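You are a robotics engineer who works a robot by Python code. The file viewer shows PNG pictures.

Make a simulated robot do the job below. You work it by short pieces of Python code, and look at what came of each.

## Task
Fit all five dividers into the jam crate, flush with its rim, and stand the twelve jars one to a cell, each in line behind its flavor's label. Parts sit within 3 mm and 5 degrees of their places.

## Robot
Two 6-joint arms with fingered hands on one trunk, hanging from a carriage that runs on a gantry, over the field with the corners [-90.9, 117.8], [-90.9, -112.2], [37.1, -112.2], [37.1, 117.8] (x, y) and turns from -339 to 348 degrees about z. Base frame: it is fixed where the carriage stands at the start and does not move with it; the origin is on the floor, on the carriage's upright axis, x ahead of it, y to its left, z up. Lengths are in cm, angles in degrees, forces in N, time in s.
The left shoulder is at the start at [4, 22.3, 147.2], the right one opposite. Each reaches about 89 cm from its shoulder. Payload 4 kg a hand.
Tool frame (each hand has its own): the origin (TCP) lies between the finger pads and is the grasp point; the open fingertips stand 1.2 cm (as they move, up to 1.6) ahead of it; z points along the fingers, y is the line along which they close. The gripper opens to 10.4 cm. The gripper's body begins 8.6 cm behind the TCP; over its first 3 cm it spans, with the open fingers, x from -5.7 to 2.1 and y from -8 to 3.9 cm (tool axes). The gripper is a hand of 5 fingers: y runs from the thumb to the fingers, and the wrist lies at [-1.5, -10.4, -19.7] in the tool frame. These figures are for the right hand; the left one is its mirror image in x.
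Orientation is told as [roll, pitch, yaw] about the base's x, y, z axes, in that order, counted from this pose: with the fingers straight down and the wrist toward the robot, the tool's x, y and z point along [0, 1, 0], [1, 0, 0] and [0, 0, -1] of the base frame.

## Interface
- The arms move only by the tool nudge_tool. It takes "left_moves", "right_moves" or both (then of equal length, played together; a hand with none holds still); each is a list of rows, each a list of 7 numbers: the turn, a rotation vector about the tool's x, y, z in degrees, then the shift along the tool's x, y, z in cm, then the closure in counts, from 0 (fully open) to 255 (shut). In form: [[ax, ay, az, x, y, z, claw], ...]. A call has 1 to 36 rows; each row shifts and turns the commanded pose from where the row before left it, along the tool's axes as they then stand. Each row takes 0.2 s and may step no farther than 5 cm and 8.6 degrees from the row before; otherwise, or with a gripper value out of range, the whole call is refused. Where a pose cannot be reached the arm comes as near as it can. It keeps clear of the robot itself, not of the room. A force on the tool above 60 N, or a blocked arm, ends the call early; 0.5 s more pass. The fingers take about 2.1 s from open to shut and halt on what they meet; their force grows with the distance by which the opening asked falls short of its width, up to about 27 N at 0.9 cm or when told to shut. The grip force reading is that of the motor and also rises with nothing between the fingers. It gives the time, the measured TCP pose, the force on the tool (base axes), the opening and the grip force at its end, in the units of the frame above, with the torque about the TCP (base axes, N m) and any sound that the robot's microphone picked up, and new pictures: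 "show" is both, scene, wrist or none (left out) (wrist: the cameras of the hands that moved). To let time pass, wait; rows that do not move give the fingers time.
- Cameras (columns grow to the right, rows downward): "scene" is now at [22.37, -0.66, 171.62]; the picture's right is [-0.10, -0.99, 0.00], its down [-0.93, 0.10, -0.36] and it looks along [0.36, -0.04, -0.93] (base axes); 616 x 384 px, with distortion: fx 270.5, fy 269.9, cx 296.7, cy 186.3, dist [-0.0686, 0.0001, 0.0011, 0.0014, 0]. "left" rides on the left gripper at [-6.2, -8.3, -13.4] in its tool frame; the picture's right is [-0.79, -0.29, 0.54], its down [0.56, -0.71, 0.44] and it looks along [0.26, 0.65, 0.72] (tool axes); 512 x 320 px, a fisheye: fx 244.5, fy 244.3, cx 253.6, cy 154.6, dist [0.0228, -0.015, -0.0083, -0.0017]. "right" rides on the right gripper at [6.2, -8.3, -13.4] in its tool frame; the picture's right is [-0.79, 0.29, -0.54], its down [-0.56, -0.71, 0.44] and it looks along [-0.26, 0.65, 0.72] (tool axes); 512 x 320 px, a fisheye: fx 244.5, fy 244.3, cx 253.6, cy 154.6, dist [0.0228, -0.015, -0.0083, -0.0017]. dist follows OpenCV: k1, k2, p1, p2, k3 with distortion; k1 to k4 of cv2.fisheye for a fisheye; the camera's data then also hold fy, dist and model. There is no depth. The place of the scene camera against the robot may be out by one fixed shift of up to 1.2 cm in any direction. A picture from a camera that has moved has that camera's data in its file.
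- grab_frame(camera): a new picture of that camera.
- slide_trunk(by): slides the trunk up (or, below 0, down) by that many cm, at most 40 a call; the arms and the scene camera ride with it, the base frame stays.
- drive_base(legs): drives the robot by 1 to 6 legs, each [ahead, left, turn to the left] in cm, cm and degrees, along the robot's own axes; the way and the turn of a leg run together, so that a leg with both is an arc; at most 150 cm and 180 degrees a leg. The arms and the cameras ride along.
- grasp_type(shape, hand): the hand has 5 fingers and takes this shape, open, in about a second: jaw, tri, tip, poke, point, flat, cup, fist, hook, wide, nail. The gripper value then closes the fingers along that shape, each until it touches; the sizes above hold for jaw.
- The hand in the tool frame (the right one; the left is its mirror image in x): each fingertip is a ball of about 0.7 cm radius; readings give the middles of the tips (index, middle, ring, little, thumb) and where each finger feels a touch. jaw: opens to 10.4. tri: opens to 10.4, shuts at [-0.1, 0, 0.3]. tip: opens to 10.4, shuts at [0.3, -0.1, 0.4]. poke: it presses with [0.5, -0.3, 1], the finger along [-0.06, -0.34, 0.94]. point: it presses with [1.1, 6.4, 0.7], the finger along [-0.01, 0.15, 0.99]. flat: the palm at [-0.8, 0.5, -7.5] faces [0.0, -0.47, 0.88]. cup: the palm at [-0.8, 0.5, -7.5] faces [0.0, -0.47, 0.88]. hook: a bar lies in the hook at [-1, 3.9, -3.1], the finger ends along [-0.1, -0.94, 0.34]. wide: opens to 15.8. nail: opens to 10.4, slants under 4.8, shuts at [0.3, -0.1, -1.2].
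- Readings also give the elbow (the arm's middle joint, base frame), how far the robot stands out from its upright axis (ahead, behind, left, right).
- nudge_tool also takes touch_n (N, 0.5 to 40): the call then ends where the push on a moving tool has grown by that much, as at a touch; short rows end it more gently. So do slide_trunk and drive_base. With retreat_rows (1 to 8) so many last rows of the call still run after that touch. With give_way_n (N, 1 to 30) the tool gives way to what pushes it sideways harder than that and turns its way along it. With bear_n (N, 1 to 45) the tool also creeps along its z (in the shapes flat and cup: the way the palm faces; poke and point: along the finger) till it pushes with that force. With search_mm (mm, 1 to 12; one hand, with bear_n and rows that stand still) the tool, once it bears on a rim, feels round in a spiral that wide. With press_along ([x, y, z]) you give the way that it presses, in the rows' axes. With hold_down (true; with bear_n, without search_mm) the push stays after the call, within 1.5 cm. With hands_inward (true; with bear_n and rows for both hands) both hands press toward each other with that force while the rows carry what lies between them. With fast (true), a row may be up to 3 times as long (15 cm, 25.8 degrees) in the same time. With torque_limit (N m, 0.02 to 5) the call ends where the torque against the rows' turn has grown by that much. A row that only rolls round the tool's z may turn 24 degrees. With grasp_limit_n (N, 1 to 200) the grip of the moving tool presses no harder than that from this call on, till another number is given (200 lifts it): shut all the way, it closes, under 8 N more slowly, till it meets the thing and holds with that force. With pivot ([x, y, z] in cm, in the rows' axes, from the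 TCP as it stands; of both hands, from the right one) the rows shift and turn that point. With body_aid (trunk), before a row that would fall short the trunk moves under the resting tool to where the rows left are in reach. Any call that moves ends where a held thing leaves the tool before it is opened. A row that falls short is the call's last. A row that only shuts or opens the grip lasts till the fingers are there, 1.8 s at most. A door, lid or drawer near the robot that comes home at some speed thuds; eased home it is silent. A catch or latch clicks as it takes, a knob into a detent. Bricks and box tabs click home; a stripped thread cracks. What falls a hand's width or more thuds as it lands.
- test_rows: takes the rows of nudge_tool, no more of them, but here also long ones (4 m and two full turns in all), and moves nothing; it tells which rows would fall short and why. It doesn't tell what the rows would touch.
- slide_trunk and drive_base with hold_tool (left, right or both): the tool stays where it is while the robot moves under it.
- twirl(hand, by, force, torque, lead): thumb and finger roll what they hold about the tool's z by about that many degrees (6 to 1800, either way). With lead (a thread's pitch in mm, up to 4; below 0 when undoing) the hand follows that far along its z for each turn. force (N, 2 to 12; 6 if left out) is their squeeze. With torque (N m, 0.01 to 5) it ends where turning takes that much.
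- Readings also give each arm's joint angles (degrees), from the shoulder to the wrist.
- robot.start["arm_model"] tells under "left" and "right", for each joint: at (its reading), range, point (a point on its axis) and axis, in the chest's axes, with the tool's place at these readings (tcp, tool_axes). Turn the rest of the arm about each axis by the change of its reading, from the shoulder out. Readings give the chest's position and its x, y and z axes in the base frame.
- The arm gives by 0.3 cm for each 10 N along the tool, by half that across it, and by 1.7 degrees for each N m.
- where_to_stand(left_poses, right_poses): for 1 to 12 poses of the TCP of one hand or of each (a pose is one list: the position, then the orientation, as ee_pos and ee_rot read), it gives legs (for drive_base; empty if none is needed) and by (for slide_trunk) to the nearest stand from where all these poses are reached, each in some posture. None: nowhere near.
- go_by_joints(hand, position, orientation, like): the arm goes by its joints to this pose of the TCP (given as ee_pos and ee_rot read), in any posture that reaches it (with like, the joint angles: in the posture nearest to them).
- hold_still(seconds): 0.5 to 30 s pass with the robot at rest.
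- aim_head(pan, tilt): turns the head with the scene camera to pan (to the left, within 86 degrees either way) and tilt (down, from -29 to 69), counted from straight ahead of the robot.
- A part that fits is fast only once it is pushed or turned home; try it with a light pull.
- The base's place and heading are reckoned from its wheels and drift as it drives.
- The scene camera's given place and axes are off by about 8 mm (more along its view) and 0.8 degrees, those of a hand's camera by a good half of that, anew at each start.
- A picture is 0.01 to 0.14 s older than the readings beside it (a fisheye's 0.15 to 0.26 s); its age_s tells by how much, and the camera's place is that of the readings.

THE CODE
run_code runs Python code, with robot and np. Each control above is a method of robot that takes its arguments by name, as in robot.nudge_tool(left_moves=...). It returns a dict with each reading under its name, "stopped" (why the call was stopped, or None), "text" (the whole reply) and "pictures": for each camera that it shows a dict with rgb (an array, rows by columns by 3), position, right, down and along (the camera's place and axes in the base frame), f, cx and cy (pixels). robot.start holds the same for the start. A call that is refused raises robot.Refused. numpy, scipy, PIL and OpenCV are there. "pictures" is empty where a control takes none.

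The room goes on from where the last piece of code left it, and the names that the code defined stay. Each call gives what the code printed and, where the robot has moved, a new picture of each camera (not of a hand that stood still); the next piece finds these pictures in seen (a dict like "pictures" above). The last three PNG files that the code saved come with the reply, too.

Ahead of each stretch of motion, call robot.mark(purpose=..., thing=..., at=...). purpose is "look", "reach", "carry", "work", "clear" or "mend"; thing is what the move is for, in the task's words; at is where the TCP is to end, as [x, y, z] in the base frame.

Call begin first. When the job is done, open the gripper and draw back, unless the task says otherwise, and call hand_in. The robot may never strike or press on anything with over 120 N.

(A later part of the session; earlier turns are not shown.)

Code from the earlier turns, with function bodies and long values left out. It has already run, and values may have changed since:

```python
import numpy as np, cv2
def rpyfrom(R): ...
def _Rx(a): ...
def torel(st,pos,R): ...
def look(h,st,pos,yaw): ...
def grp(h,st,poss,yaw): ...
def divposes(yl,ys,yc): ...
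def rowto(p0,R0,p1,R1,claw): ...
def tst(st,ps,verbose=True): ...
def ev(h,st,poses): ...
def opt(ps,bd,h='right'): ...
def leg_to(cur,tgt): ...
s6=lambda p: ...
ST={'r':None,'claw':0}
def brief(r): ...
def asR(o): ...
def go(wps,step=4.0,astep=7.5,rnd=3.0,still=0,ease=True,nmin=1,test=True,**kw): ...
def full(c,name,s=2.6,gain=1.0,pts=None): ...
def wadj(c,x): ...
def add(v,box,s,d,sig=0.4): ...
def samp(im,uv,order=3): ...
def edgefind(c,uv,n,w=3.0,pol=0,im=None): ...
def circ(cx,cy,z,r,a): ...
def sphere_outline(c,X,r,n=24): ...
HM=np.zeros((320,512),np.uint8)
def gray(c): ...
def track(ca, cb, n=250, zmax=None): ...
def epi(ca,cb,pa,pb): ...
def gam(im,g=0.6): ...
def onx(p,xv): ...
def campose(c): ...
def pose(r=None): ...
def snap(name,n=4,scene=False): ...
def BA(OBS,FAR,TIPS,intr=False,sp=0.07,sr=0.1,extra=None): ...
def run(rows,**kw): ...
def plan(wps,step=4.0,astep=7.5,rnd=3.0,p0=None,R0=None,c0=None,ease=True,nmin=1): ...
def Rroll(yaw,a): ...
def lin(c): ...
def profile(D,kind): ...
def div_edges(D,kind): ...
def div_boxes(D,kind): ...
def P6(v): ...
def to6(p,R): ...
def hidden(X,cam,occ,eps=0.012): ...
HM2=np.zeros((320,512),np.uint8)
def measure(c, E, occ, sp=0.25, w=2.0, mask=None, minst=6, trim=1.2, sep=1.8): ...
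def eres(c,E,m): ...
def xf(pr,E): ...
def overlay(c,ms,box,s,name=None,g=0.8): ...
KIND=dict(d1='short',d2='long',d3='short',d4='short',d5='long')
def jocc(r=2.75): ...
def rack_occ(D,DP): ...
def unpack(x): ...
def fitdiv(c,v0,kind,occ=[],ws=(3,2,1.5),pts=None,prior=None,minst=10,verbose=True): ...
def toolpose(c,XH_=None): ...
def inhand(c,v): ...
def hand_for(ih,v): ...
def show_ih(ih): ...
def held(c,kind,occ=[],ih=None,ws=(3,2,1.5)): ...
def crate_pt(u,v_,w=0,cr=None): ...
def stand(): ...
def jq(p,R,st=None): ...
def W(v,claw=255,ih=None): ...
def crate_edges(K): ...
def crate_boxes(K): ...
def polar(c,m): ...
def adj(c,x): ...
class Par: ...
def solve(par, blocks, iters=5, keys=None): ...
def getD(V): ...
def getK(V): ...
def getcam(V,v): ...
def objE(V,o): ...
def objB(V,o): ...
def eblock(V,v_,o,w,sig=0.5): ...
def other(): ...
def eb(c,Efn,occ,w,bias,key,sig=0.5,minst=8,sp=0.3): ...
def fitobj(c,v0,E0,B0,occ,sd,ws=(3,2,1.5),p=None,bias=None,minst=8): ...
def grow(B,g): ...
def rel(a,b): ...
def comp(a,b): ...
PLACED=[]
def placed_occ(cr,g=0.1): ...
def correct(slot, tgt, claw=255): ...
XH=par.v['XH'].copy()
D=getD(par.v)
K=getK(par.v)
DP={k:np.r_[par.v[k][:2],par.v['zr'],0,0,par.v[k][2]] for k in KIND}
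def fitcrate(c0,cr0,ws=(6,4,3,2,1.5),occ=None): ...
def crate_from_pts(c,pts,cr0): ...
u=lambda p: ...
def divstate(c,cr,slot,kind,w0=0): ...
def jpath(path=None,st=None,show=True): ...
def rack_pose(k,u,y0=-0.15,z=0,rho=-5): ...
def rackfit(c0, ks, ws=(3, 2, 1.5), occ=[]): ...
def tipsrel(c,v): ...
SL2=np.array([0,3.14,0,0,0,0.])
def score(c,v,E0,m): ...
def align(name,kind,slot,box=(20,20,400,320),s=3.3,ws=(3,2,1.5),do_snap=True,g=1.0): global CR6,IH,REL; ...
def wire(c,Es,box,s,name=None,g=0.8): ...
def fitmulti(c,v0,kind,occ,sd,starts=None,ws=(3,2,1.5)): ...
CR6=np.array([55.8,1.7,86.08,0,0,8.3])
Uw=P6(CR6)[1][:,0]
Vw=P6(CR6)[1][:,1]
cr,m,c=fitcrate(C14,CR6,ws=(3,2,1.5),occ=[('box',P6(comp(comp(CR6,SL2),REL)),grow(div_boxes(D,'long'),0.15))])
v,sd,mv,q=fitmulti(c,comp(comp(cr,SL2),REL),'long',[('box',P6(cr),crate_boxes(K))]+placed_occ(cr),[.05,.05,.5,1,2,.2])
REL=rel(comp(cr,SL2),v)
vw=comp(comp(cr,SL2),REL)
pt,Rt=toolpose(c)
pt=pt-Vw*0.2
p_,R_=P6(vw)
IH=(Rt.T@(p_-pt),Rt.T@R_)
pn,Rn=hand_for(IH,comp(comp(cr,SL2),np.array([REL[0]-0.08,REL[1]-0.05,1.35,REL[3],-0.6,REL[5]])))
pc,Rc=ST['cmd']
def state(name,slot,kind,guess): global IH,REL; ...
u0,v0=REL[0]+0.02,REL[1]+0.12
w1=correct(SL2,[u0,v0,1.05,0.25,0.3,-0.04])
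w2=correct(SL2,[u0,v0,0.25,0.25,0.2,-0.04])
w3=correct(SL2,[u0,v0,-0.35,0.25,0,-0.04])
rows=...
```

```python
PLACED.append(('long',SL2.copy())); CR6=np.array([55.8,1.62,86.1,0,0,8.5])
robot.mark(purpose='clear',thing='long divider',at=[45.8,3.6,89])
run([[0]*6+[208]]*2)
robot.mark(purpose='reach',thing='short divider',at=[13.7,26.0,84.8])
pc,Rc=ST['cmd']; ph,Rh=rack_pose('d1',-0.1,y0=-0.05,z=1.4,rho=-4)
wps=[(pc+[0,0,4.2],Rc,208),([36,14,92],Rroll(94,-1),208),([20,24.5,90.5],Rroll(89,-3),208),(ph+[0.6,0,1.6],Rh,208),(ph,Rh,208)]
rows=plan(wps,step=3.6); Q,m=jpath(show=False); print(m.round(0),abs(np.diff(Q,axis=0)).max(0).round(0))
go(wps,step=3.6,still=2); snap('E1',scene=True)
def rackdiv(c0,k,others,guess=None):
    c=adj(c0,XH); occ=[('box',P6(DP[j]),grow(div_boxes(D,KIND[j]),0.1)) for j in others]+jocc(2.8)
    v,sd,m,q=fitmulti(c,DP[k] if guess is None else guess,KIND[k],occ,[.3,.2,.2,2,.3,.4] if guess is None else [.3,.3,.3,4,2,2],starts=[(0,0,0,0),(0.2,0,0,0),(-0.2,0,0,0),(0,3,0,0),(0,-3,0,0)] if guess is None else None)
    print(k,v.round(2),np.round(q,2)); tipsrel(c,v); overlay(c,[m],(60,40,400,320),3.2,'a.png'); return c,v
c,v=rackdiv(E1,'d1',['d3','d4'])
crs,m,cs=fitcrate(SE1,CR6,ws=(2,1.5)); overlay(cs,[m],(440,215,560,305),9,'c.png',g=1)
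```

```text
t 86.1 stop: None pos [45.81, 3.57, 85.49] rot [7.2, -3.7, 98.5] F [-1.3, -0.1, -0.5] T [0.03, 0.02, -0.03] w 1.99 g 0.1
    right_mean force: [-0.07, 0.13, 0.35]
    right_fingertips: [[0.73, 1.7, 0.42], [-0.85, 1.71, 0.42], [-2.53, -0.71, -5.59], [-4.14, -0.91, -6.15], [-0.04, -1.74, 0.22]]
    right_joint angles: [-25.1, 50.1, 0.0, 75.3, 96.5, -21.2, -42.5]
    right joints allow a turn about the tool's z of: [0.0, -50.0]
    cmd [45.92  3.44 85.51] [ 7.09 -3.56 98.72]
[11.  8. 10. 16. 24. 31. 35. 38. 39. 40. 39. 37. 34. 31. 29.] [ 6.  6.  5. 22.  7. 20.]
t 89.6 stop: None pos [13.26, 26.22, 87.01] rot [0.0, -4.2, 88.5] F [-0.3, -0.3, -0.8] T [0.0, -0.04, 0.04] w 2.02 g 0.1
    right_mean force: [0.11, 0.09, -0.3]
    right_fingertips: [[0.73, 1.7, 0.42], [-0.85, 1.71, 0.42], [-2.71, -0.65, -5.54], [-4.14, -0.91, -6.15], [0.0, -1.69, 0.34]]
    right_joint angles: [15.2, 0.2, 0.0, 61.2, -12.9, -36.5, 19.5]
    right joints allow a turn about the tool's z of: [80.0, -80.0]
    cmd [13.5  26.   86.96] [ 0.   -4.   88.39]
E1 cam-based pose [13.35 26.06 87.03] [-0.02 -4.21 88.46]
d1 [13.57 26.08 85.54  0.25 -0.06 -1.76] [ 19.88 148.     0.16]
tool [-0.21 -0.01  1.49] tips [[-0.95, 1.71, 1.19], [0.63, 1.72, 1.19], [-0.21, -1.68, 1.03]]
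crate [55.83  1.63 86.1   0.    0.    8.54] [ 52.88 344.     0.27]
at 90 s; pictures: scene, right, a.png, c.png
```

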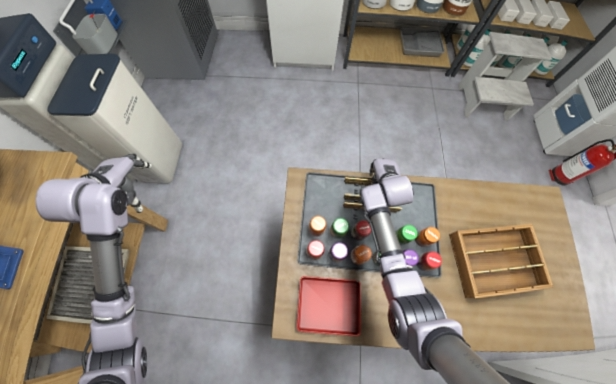

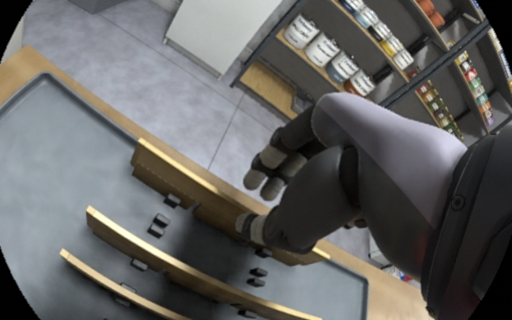

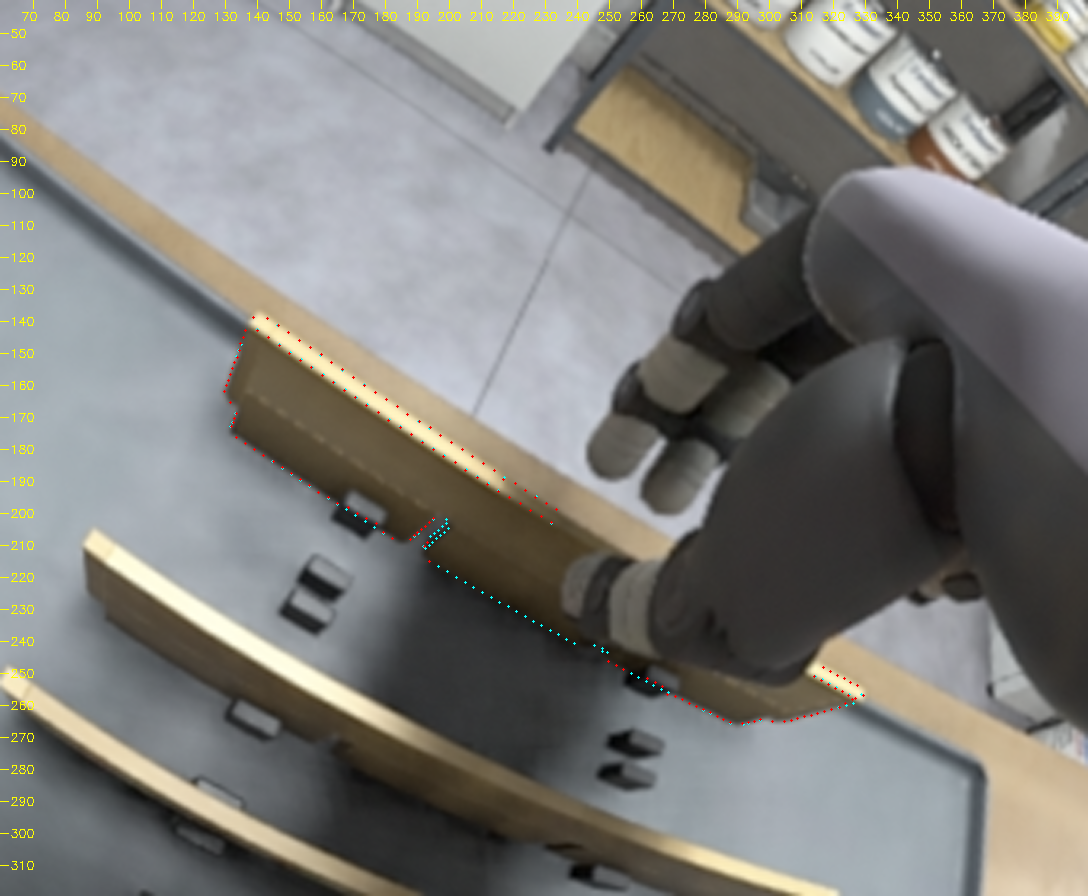

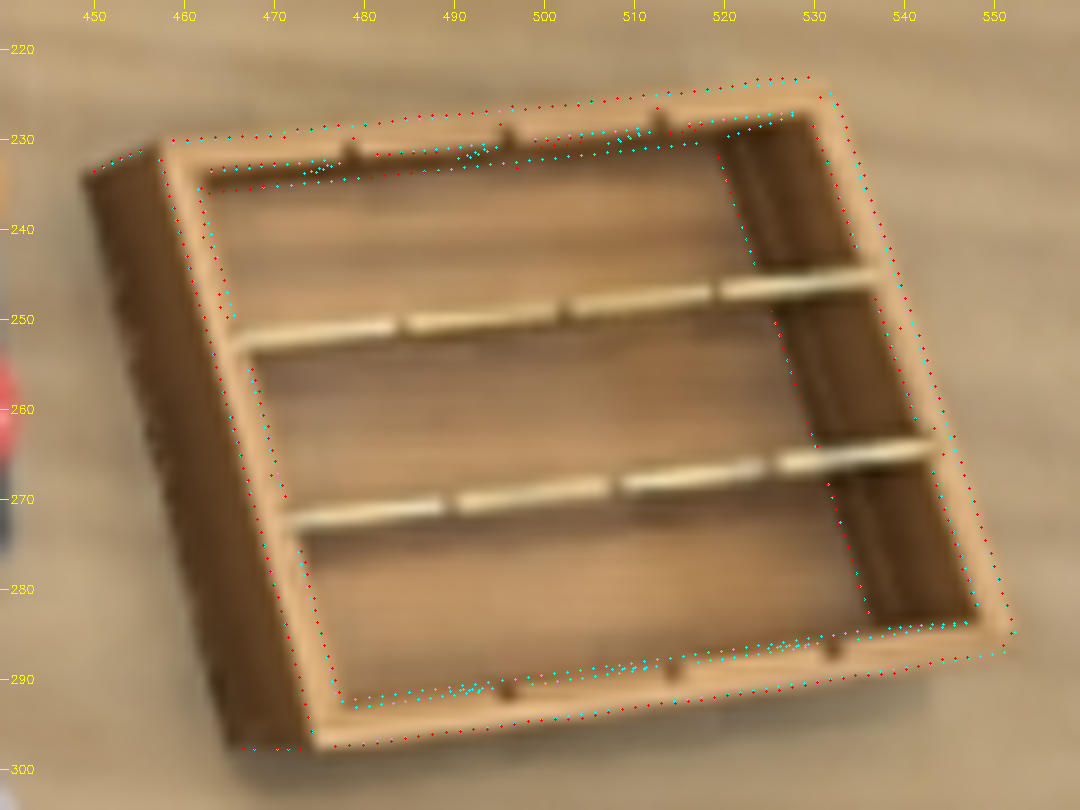

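```python
CR6=np.array([55.82,1.63,86.1,0,0,8.52])
def pick_div(c,v,k,others,name,depth=1.05,y0=0.0,claw=224,force=11):
    global IH
    pt,Rt=toolpose(c); p,R=P6(v); tips=(pt+np.array(ST['r']['right_fingertips'])[[0,1,4]]@Rt.T-p)@R; tl=(pt-p)@R
    d=R@np.array([-0.08-tl[0],y0-tl[1],-depth-tips[:2,2].mean()]); d[2]=-depth-tips[:2,2].mean(); pc,Rc=ST['cmd']
    go([(pc+d*[1,1,0.4],Rc,claw),(pc+d,Rc,claw)],step=0.5,rnd=0,ease=False,touch_n=3)
    if ST['r']['stopped']: return None
    run([[0]*6+[255]]*2,grasp_limit_n=force)
    robot.mark(purpose='carry',thing='short divider',at=[float(a) for a in crate_pt(*SLOT[:2],-0.7)])
    pc,Rc=ST['cmd']; go([(pc+[0,0,2.4],Rc,255)],step=0.8,ease=False,still=1,touch_n=6); c0=snap(name)
    c,v=rackdiv(c0,k,others,guess=v+[0,0,2.35,0,0,0]); IH=inhand(c,v); show_ih(IH); return v
SLOT=np.array([6.28,0,0,0,0,-90.])
v=pick_div(c,v,'d1',['d3','d4'],'E2')
```

```text
t 91.1 stop: None pos [13.64, 26.21, 84.65] rot [0.1, -4.2, 88.5] F [0.1, 0.2, 0.8] T [0.0, 0.0, 0.0] w 1.25 g 0.0
    right_fingertips: [[0.64, 1.14, 0.35], [-1.06, 1.12, 0.3], [-2.57, -0.68, -5.66], [-4.23, -1.05, -6.38], [0.1, -0.83, 0.16]]
    right_joint angles: [16.8, 0.6, 0.0, 53.9, -14.2, -31.0, 21.4]
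    right joints allow a turn about the tool's z of: [70.0, -70.0]
    cmd [13.64 26.02 84.72] [ 0.   -4.   88.39]
t 92.6 stop: None pos [13.65, 26.21, 84.65] rot [0.1, -4.2, 88.5] F [0.5, 0.3, 0.3] T [-0.03, 0.0, 0.01] w 0.28 g 11.4
    right_mean force: [-0.19, 0.17, 0.11]
    right_fingertips: [[0.6, 0.69, 0.32], [-1.09, 0.74, 0.29], [-2.59, -0.72, -6.17], [-4.22, -0.95, -6.7], [0.03, -0.78, 0.24]]
    right_touch: [[0.6, 0.26, 0.38], [-0.99, 0.27, 0.3], -, -, [0.05, -0.19, 0.21]]
    right_joint angles: [16.8, 0.6, 0.0, 53.9, -14.2, -31.0, 21.4]
    right joints allow a turn about the tool's z of: [70.0, -70.0]
    cmd [13.64 26.02 84.72] [ 0.   -4.   88.39]
t 94.0 stop: None pos [13.77, 26.18, 87.19] rot [0.1, -4.2, 88.5] F [-0.3, -0.2, 0.1] T [0.03, 0.01, 0.01] w 0.29 g 10.7
    right_fingertips: [[0.6, 0.69, 0.32], [-1.09, 0.74, 0.29], [-2.69, -0.49, -6.54], [-4.29, -0.77, -6.99], [0.03, -0.78, 0.24]]
    right_touch: [[0.58, 0.22, 0.31], [-1.03, 0.2, 0.36], -, -, [-0.05, -0.22, 0.18]]
    right_joint angles: [15.0, 0.6, 0.0, 61.8, -12.2, -36.8, 19.0]
    right joints allow a turn about the tool's z of: [80.0, -80.0]
    cmd [13.64 26.02 87.12] [ 0.   -4.   88.39]
E2 cam-based pose [13.76 26.14 87.22] [-0.01 -4.19 88.52]
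d1 [13.65 26.06 88.18 -0.3   0.4  -2.87] [ 11.98 149.     0.19]
tool [ 0.11  0.09 -0.95] tips [[-0.51, 0.79, -1.22], [1.18, 0.87, -1.18], [0.1, -0.67, -1.25]]
in hand [ 0.1  -0.01 -0.96] [-4.49  0.3  -1.41]
at 94 s; pictures: scene, right, a.png
```

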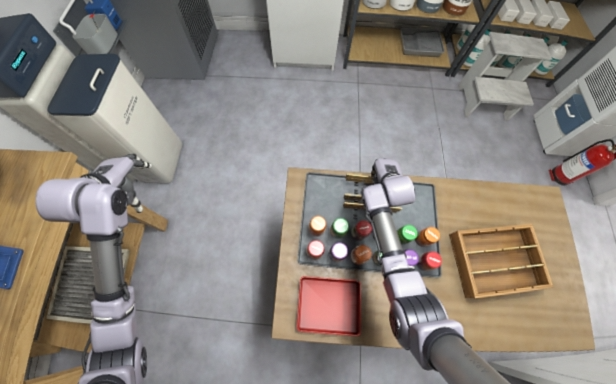

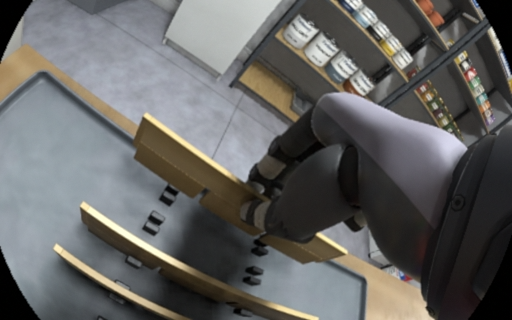

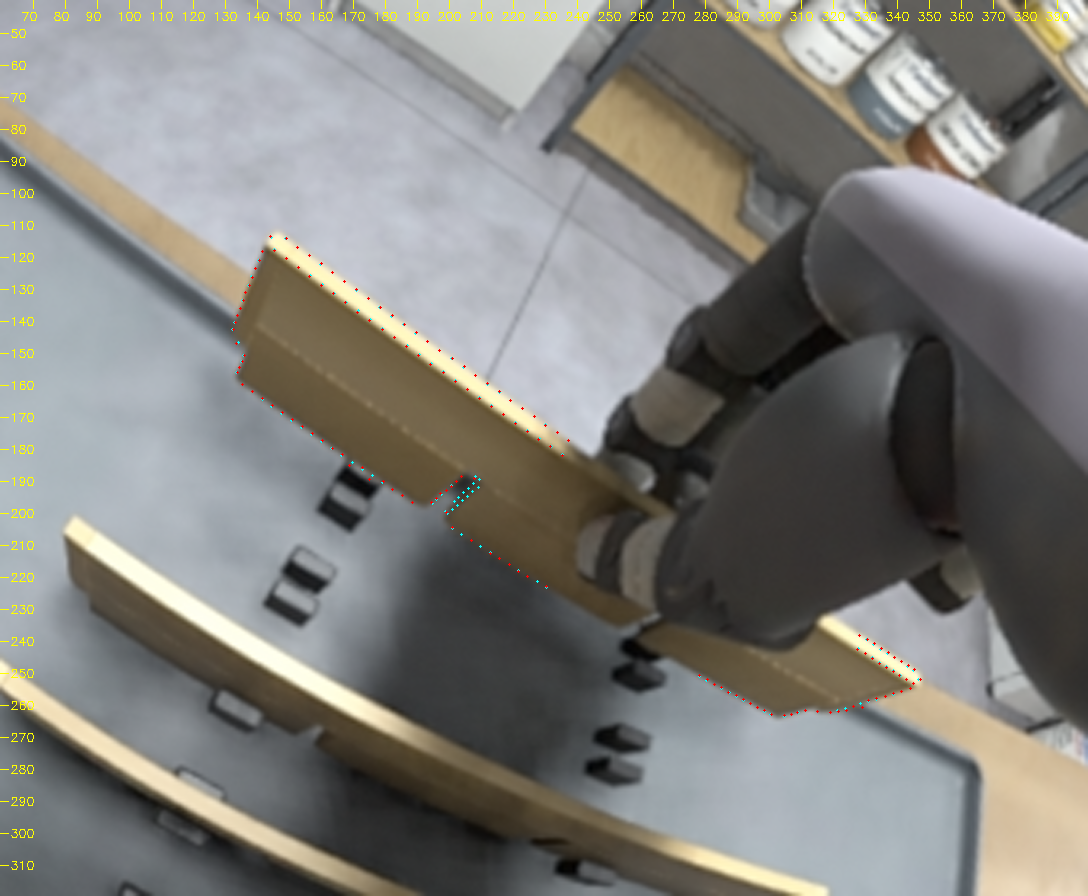

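```python
def full_crate():
    E=[crate_edges(K)]+[xf(P6(v),div_edges(D,k)) for k,v in PLACED]; return np.concatenate(E)
def align(name,kind,slot,box=(20,0,420,320),s=3.2,ws=(3,2,1.5),do_snap=True,g=1.0):
    global IH,CR6,REL
    c0=snap(name) if do_snap else globals()[name]; c=adj(c0,XH); pt,Rt=toolpose(c); v=to6(pt+Rt@IH[0],Rt@IH[1]); cr=CR6.copy()
    Bd=div_boxes(D,kind); Bc=crate_boxes(K)
    v,sdv,mv,qv=fitmulti(c,v,kind,[('box',P6(cr),grow(Bc,0.05))]+placed_occ(cr),[.3,.15,.15,3,3,3],ws=ws)
    Ec=full_crate(); best=None
    for d in((0,0),(.2,0),(-.2,0),(0,.2),(0,-.2)):
        cr=CR6+np.r_[d,0,0,0,0]
        for w in ws:
            cr,sdc,mc,qc=fitobj(c,cr,Ec,Bc,[('box',P6(v),grow(Bd,0.2))]+placed_occ(cr,0.0),[.3,.3,.15,.15,.15,1],ws=(w,),p=np.r_[CR6[:3],0,0,CR6[5]])
        sc=score(c,cr,Ec,mc)
        if best is None or sc>best[0]: best=(sc,cr,sdc,mc,qc)
    sc,cr,sdc,mc,qc=best
    IH=inhand(c,v); show_ih(IH); REL=rel(comp(cr,slot),v); ST['crv']=cr; ST['c']=c
    print('crate',cr.round(2),'q',np.round(qc,2),'| div sd',sdv.round(2),np.round(qv,2)); print('REL to seat',REL.round(2))
    L=D['L']-(0 if kind=='long' else D['p']/2)
    print(' tab bottoms',xf(P6(REL),np.array([[-L,0,-D['Ht']],[L,0,-D['Ht']]])).round(2).tolist(),'nominal',round(L,2),' low corners',xf(P6(REL),np.array([[-L+D['tab'],0,-D['H']],[L-D['tab'],0,-D['H']]])).round(2).tolist(),round(L-D['tab'],2))
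    overlay(c,[mc,mv],box,s,'a.png',g=g); return REL
def carry_short(v,slot):
    s0=comp(CR6,slot)
    wps=[W([v[0]+0.8,v[1],91.6,0,0,-3]),W([27,max(v[1]-3,16),94.5,0,0,-20]),W([0.5*(27+s0[0])+4,10,94.3,0,0,-58]),W(comp(s0,np.array([-0.3,-0.8,7.2,0,0,2]))),W(comp(s0,np.array([0,0,5.7,0,0,0])))]
    rows=plan(wps,step=3.3,astep=6); Q,m=jpath(show=False); print(m.round(0),abs(np.diff(Q,axis=0)).max(0).round(0))
    go(wps,step=3.3,astep=6,still=1)
carry_short(v,SLOT); align('E3','short',SLOT)
```

```text
[31. 35. 38. 40. 42. 43. 45. 46. 47. 48. 47. 44. 41. 37. 35. 32. 30. 28. 28. 29.] [3. 3. 5. 2. 3. 6.]
t 98.6 stop: None pos [61.95, 2.34, 90.99] rot [-0.1, -4.2, 9.8] F [0.0, -0.2, -0.3] T [-0.02, -0.01, 0.01] w 0.13 g 11.1
    right_fingertips: [[0.6, 0.69, 0.32], [-1.09, 0.74, 0.29], [-2.63, -0.47, -6.54], [-4.29, -0.77, -7.01], [-0.04, -0.75, 0.28]]
    right_touch: [[0.56, 0.15, 0.31], [-1.04, 0.18, 0.21], -, -, [0.04, -0.2, 0.31]]
    right_joint angles: [-18.9, 46.0, 0.0, 70.1, 3.8, -56.6, 101.7]
    right joints allow a turn about the tool's z of: [70.0, -50.0]
    cmd [62.13  2.47 90.85] [-0.41 -4.48  9.94]
E3 cam-based pose [62.07  2.28 91.06] [-0.17 -4.21  9.87]
in hand [ 0.12  0.01 -0.88] [-4.   -0.24 -1.54]
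crate [55.76  1.68 86.23  0.19 -0.03  8.71] q [110.16 542.     0.44] | div sd [0.02 0.02 0.02 0.14 0.18 0.13] [ 14.06 152.     0.2 ]
REL to seat [ 0.22 -0.01  5.71  0.18 -0.49 -0.4 ]
 tab bottoms [[-9.39, 0.07, 2.11], [9.9, -0.07, 2.27]] nominal 9.65  low corners [[-8.88, 0.07, 0.64], [9.42, -0.06, 0.79]] 9.15
at 99 s; pictures: scene, right, a.png
```

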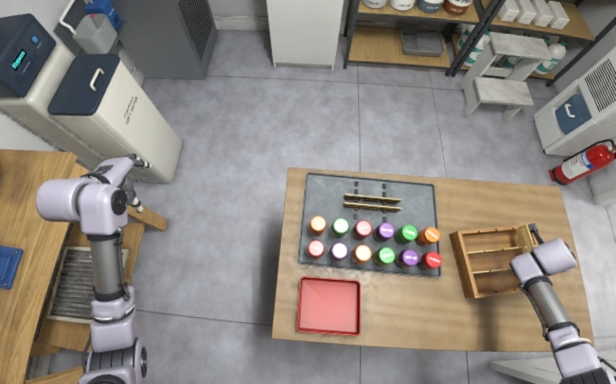

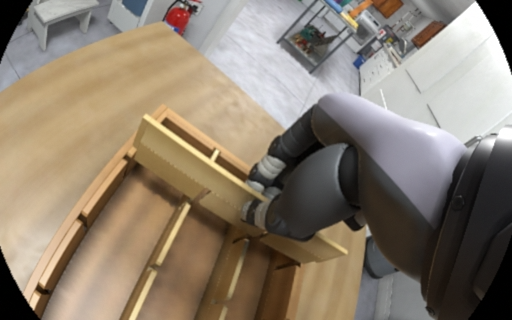

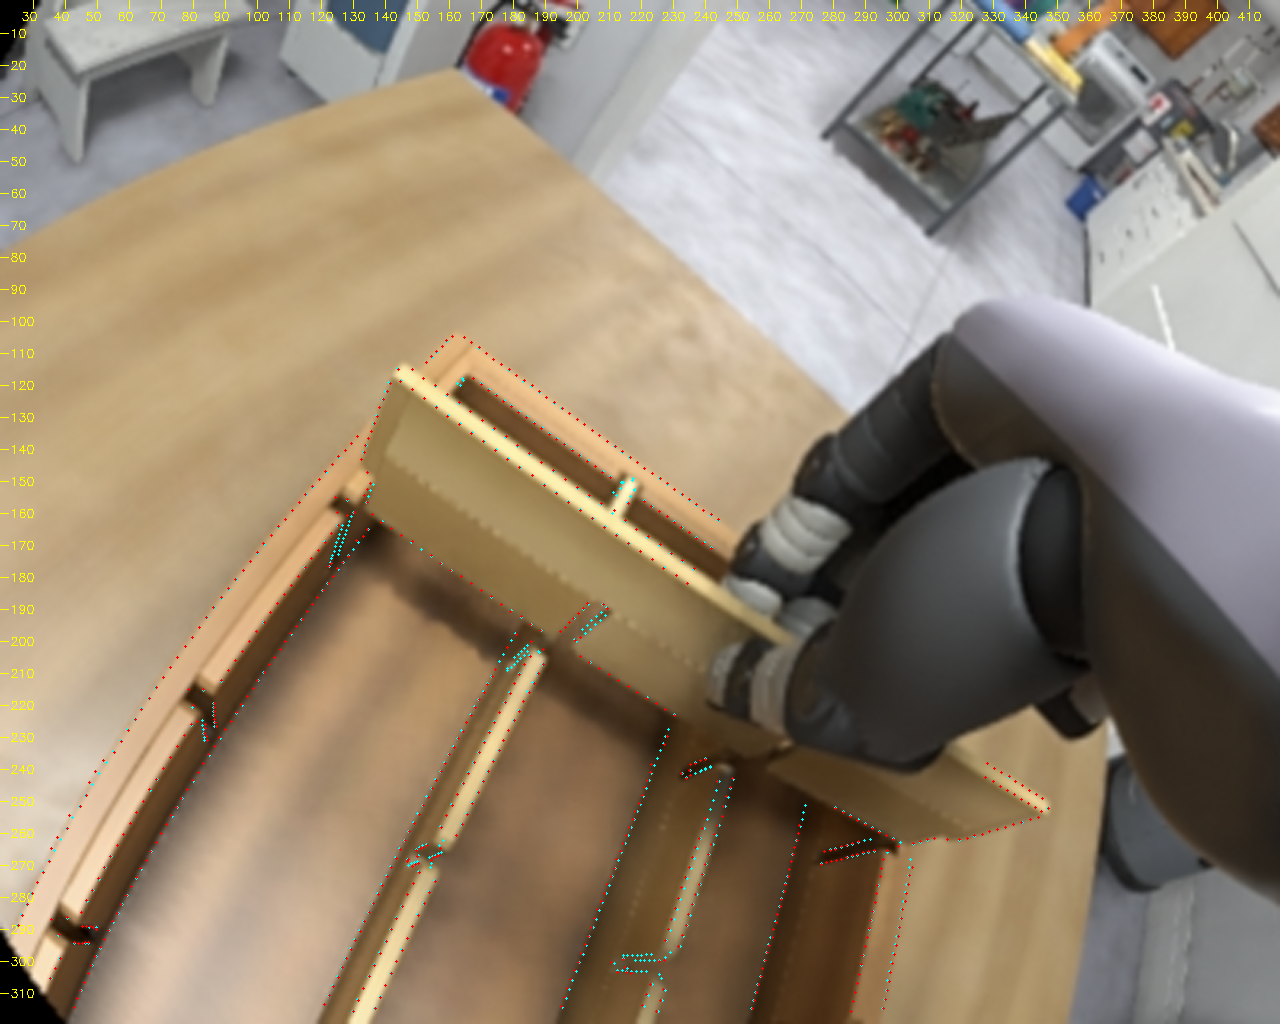

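```python
def down(slot,tgts,steps,touch=2.5):
    ws=[correct(slot,t) for t in tgts]; rows=[]; p0,R0=ST['cmd']
    for w,s in zip(ws,steps):
        rows+=plan([w],step=s,astep=1.0,ease=False,p0=p0,R0=R0); p0,R0=w[0],w[1]
    return run(rows+[[0]*6+[255]]*2,touch_n=touch)
down(SLOT,[[0,0,5.25,0,0,0],[0,0,3.95,0,0,0]],[0.3,0.33],2); align('E4','short',SLOT)
```

```text
t 100.4 stop: None pos [62.1, 2.81, 89.09] rot [0.4, -4.4, 10.3] F [0.5, -0.2, 0.3] T [0.01, -0.01, -0.01] w 0.07 g 11.2
    right_mean force: [0.29, 0.2, 0.12]
    right_fingertips: [[0.6, 0.69, 0.32], [-1.03, 0.71, 0.35], [-2.63, -0.47, -6.54], [-4.29, -0.77, -7.01], [-0.01, -0.68, 0.19]]
    right_touch: [[0.63, 0.21, 0.33], [-0.99, 0.15, 0.38], -, -, [0.08, -0.21, 0.32]]
    right_joint angles: [-15.0, 43.0, 0.0, 64.1, 0.7, -52.7, 100.0]
    right joints allow a turn about the tool's z of: [60.0, -50.0]
    cmd [62.11  2.7  89.09] [ 0.09 -4.32 10.3 ]
E4 cam-based pose [62.17  2.73 89.04] [ 0.4  -4.42 10.23]
in hand [ 0.09  0.01 -0.87] [-5.06 -0.14 -0.31]
crate [55.72  1.81 86.07 -0.05 -0.37  8.54] q [ 99.26 529.     0.35] | div sd [0.02 0.02 0.03 0.15 0.2  0.14] [  8.77 142.     0.16]
REL to seat [-0.03  0.2   3.8  -1.01  0.34  1.39]
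 tab bottoms [[-9.69, -0.1, 0.34], [9.59, 0.37, 0.22]] nominal 9.65  low corners [[-9.2, -0.11, -1.14], [9.09, 0.33, -1.25]] 9.15
at 100 s; pictures: scene, right, a.png
```

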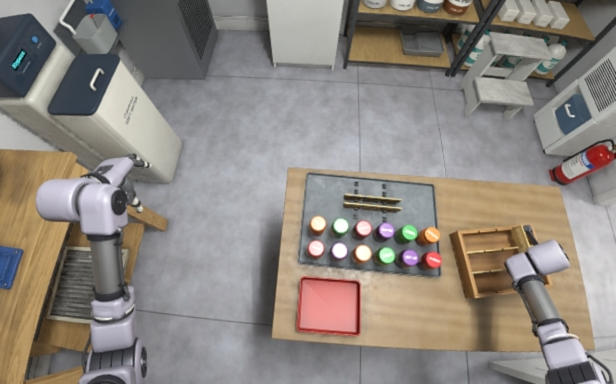

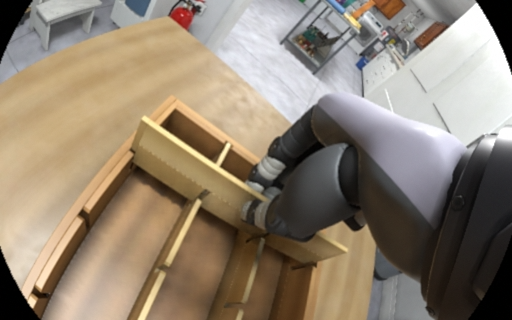

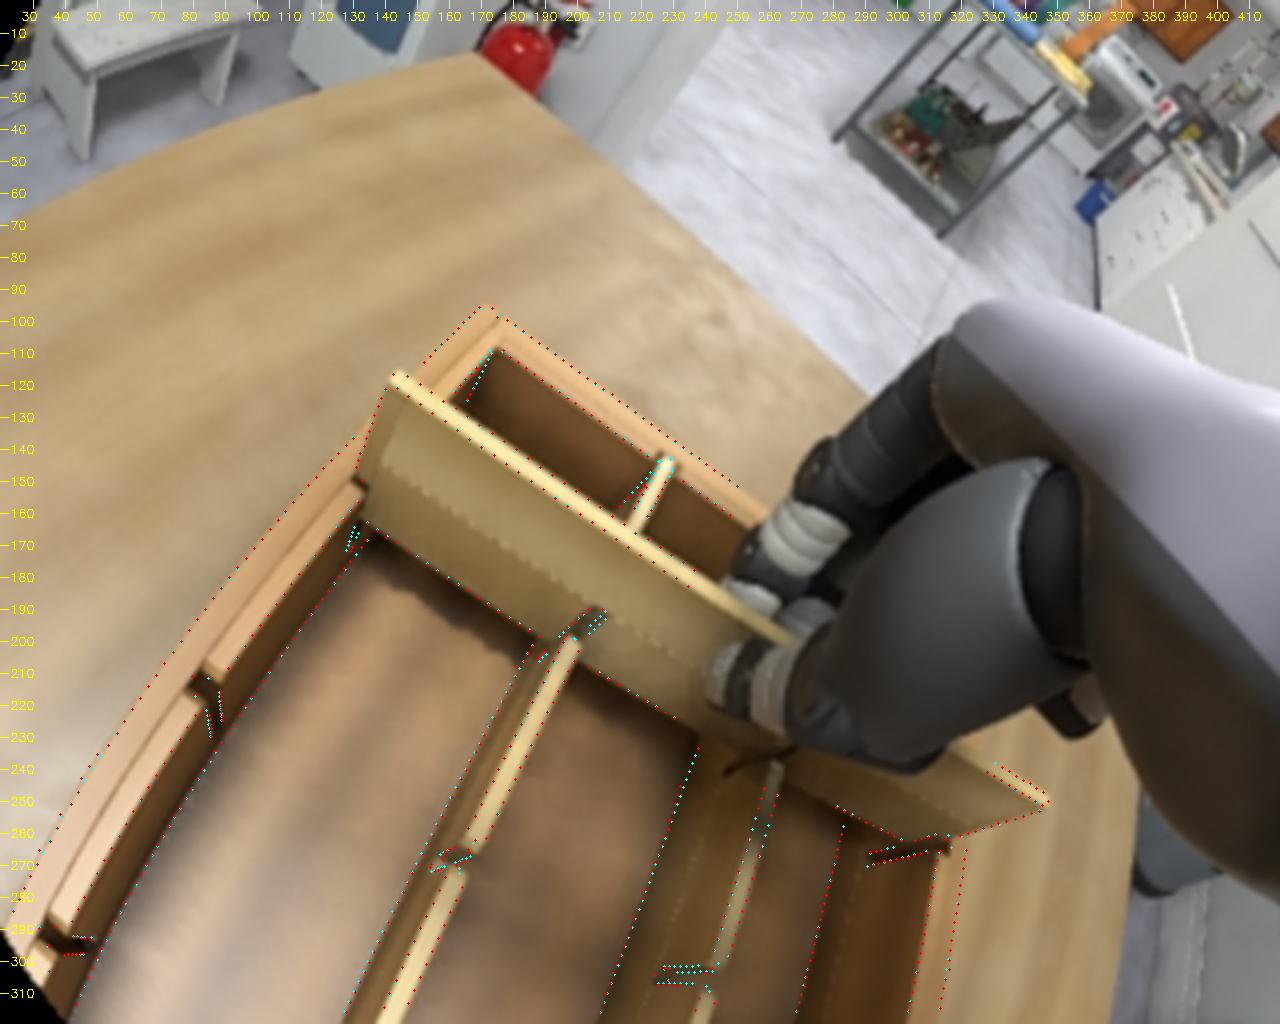

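```python
down(SLOT,[[0,0.03,3.68,0,0,0]],[0.3],2.5); align('E5','short',SLOT)
```

```text
t 101.4 stop: None pos [62.0, 2.66, 88.77] rot [0.3, -5.1, 9.0] F [0.1, 0.5, -0.8] T [-0.01, 0.02, 0.0] w 0.07 g 10.4
    right_mean force: [0.24, -0.07, -0.13]
    right_fingertips: [[0.6, 0.69, 0.32], [-1.03, 0.71, 0.35], [-2.63, -0.47, -6.54], [-4.29, -0.77, -7.01], [-0.01, -0.68, 0.19]]
    right_touch: [[0.52, 0.14, 0.46], [-1.02, 0.23, 0.31], -, -, [0.05, -0.15, 0.3]]
    right_joint angles: [-14.0, 42.1, 0.0, 63.2, -1.1, -53.6, 101.2]
    right joints allow a turn about the tool's z of: [60.0, -50.0]
    cmd [61.96  2.64 88.97] [-0.25 -5.33  8.93]
E5 cam-based pose [62.08  2.6  88.89] [ 0.36 -5.18  8.94]
in hand [ 0.1   0.01 -0.87] [-5.14 -0.21 -0.31]
crate [55.69  1.68 86.14 -0.   -0.3   8.6 ] q [ 81.45 508.     0.32] | div sd [0.02 0.02 0.03 0.15 0.19 0.14] [  5.88 143.     0.17]
REL to seat [-0.05  0.13  3.59 -0.26  0.18  0.04]
 tab bottoms [[-9.7, 0.1, 0.1], [9.59, 0.12, 0.04]] nominal 9.65  low corners [[-9.21, 0.1, -1.38], [9.09, 0.11, -1.44]] 9.15
at 101 s; pictures: scene, a.png
```

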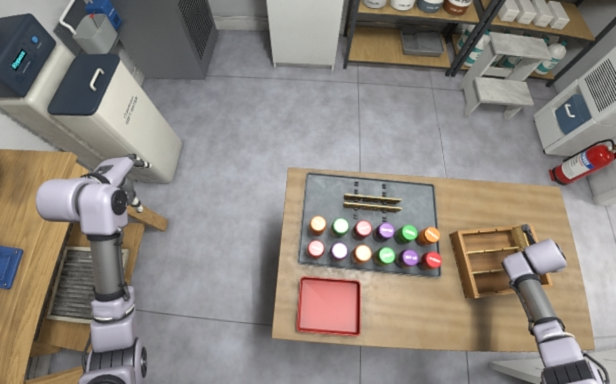

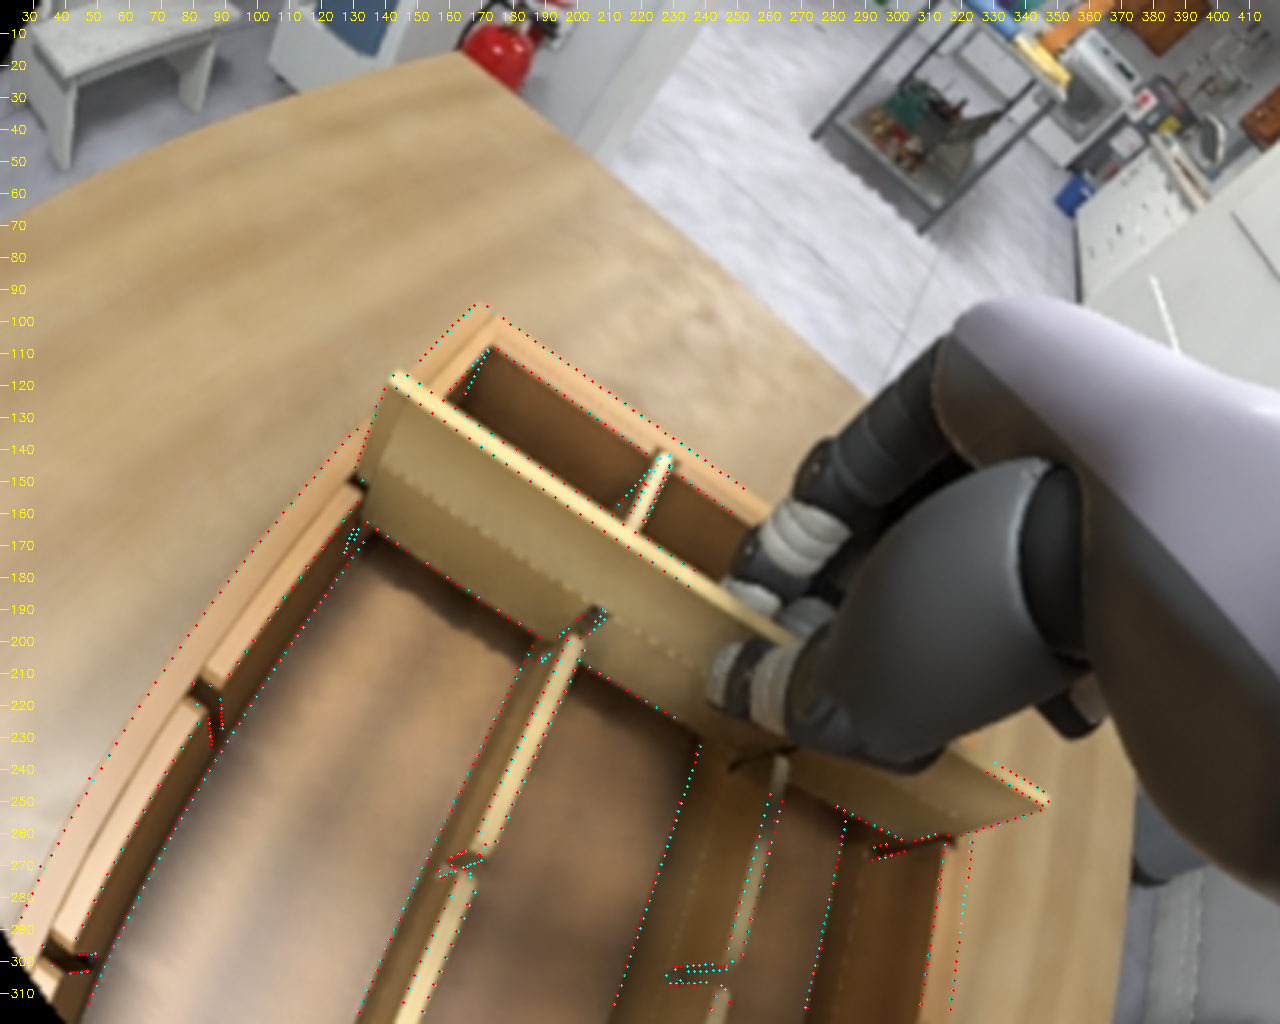

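```python
down(SLOT,[[-0.01,-0.03,3.58,0,0,0],[-0.01,-0.02,2.75,0,0,0]],[0.3,0.22],3); align('E6','short',SLOT)
```

```text
t 103.0 stop: None pos [61.77, 2.62, 87.99] rot [-0.1, -5.6, 9.0] F [0.8, 0.4, -0.5] T [0.01, -0.01, 0.02] w 0.07 g 11.2
    right_mean force: [0.52, 1.0, -0.34]
    right_fingertips: [[0.6, 0.69, 0.32], [-1.03, 0.71, 0.35], [-2.63, -0.47, -6.54], [-4.29, -0.77, -7.01], [-0.01, -0.68, 0.19]]
    right_touch: [[0.61, 0.15, 0.47], [-1.03, 0.16, 0.22], -, -, [0.05, -0.15, 0.29]]
    right_joint angles: [-12.8, 40.7, 0.0, 61.3, -3.1, -53.0, 101.1]
    right joints allow a turn about the tool's z of: [60.0, -50.0]
    cmd [61.83  2.59 88.14] [-0.43 -5.59  8.91]
E6 cam-based pose [61.81  2.59 88.08] [-0.15 -5.69  9.03]
in hand [ 0.07 -0.03 -0.92] [-4.13  0.52 -0.32]
crate [55.64  1.77 86.14  0.32 -0.07  8.63] q [ 96.45 504.     0.4 ] | div sd [0.03 0.02 0.03 0.17 0.24 0.18] [ 11.24 133.     0.16]
REL to seat [ 0.03 -0.17  2.85  1.49  0.08  0.12]
 tab bottoms [[-9.62, -0.1, -0.65], [9.67, -0.06, -0.68]] nominal 9.65  low corners [[-9.13, -0.06, -2.12], [9.17, -0.02, -2.15]] 9.15
at 103 s; pictures: scene, right, a.png
```

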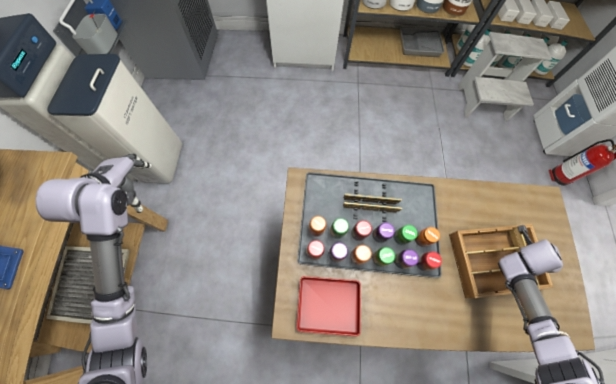

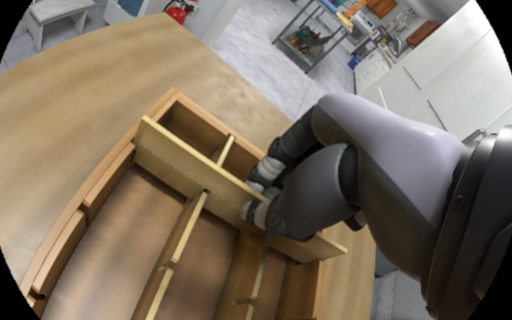

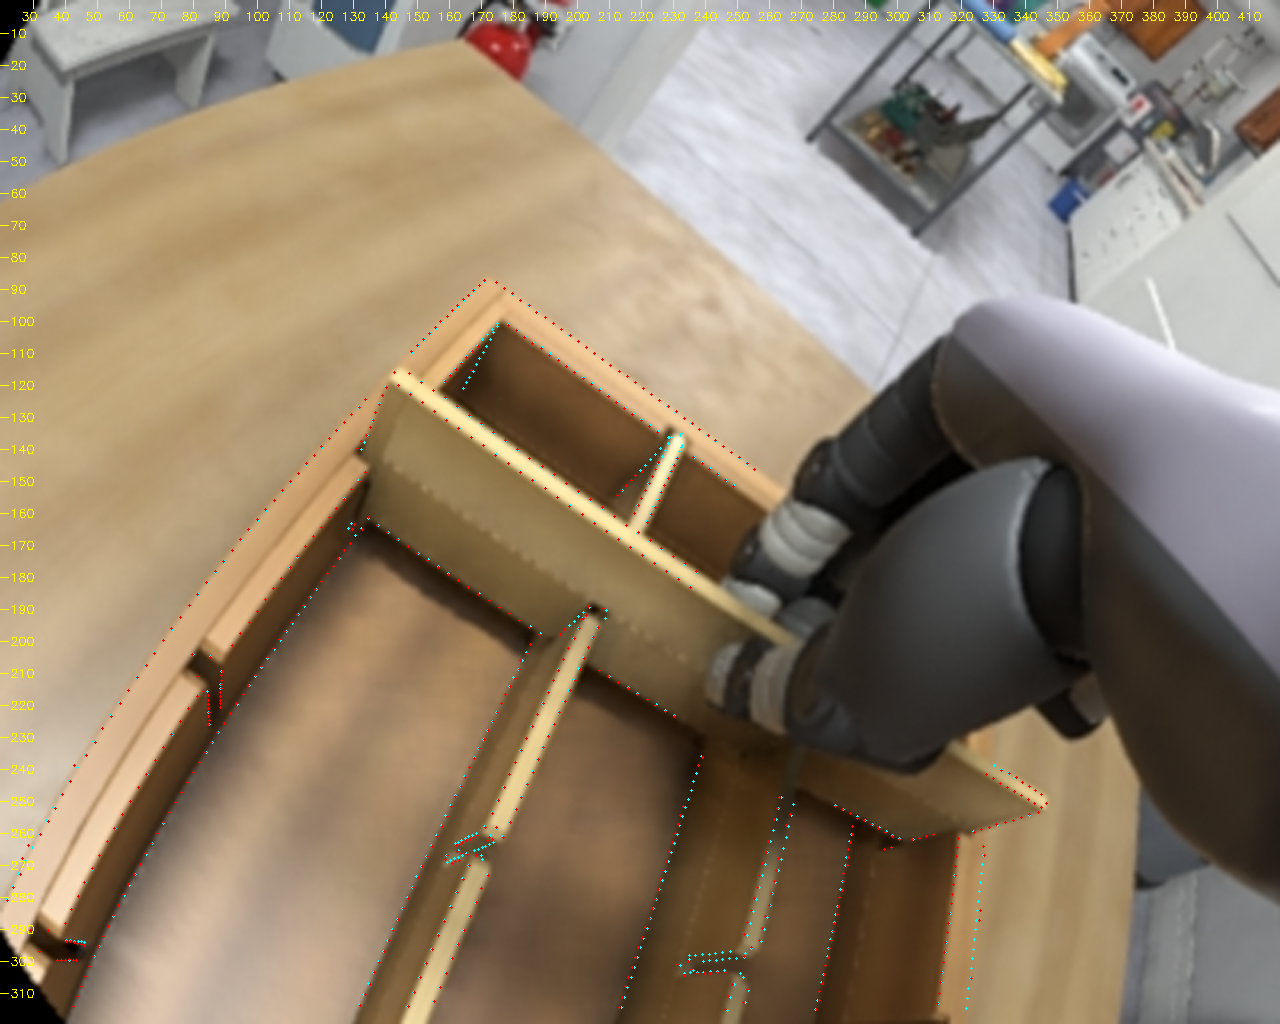

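```python
down(SLOT,[[-0.04,-0.04,2.7,0.8,0,0.05],[-0.04,-0.04,1.75,0.8,0,0.05]],[0.3,0.24],4); align('E7','short',SLOT)
```

```text
t 104.6 stop: None pos [61.87, 2.7, 86.85] rot [-0.3, -4.8, 8.7] F [0.6, 0.1, -0.4] T [-0.05, 0.03, -0.01] w 0.07 g 11.6
    right_mean force: [0.1, -0.02, -0.66]
    right_fingertips: [[0.6, 0.69, 0.32], [-1.03, 0.71, 0.35], [-2.63, -0.47, -6.54], [-4.29, -0.77, -7.01], [-0.01, -0.68, 0.19]]
    right_touch: [[0.57, 0.19, 0.37], [-0.89, 0.17, 0.26], -, -, [-0.06, -0.24, 0.29]]
    right_joint angles: [-10.1, 39.4, 0.0, 57.1, -3.4, -50.9, 99.8]
    right joints allow a turn about the tool's z of: [50.0, -50.0]
    cmd [61.94  2.68 87.03] [-0.51 -4.9   8.85]
E7 cam-based pose [61.89  2.68 86.91] [-0.12 -4.82  8.76]
in hand [ 0.09 -0.01 -0.9 ] [-4.63 -0.21 -0.09]
crate [55.71  1.74 86.1  -0.16 -0.25  8.73] q [104.85 514.     0.5 ] | div sd [0.03 0.03 0.04 0.18 0.26 0.2 ] [  9.61 119.     0.16]
REL to seat [-0.07 -0.11  1.68 -0.06 -0.16 -0.09]
 tab bottoms [[-9.71, -0.1, -1.87], [9.58, -0.13, -1.81]] nominal 9.65  low corners [[-9.21, -0.1, -3.34], [9.09, -0.13, -3.29]] 9.15
at 105 s; pictures: scene, right, a.png
```

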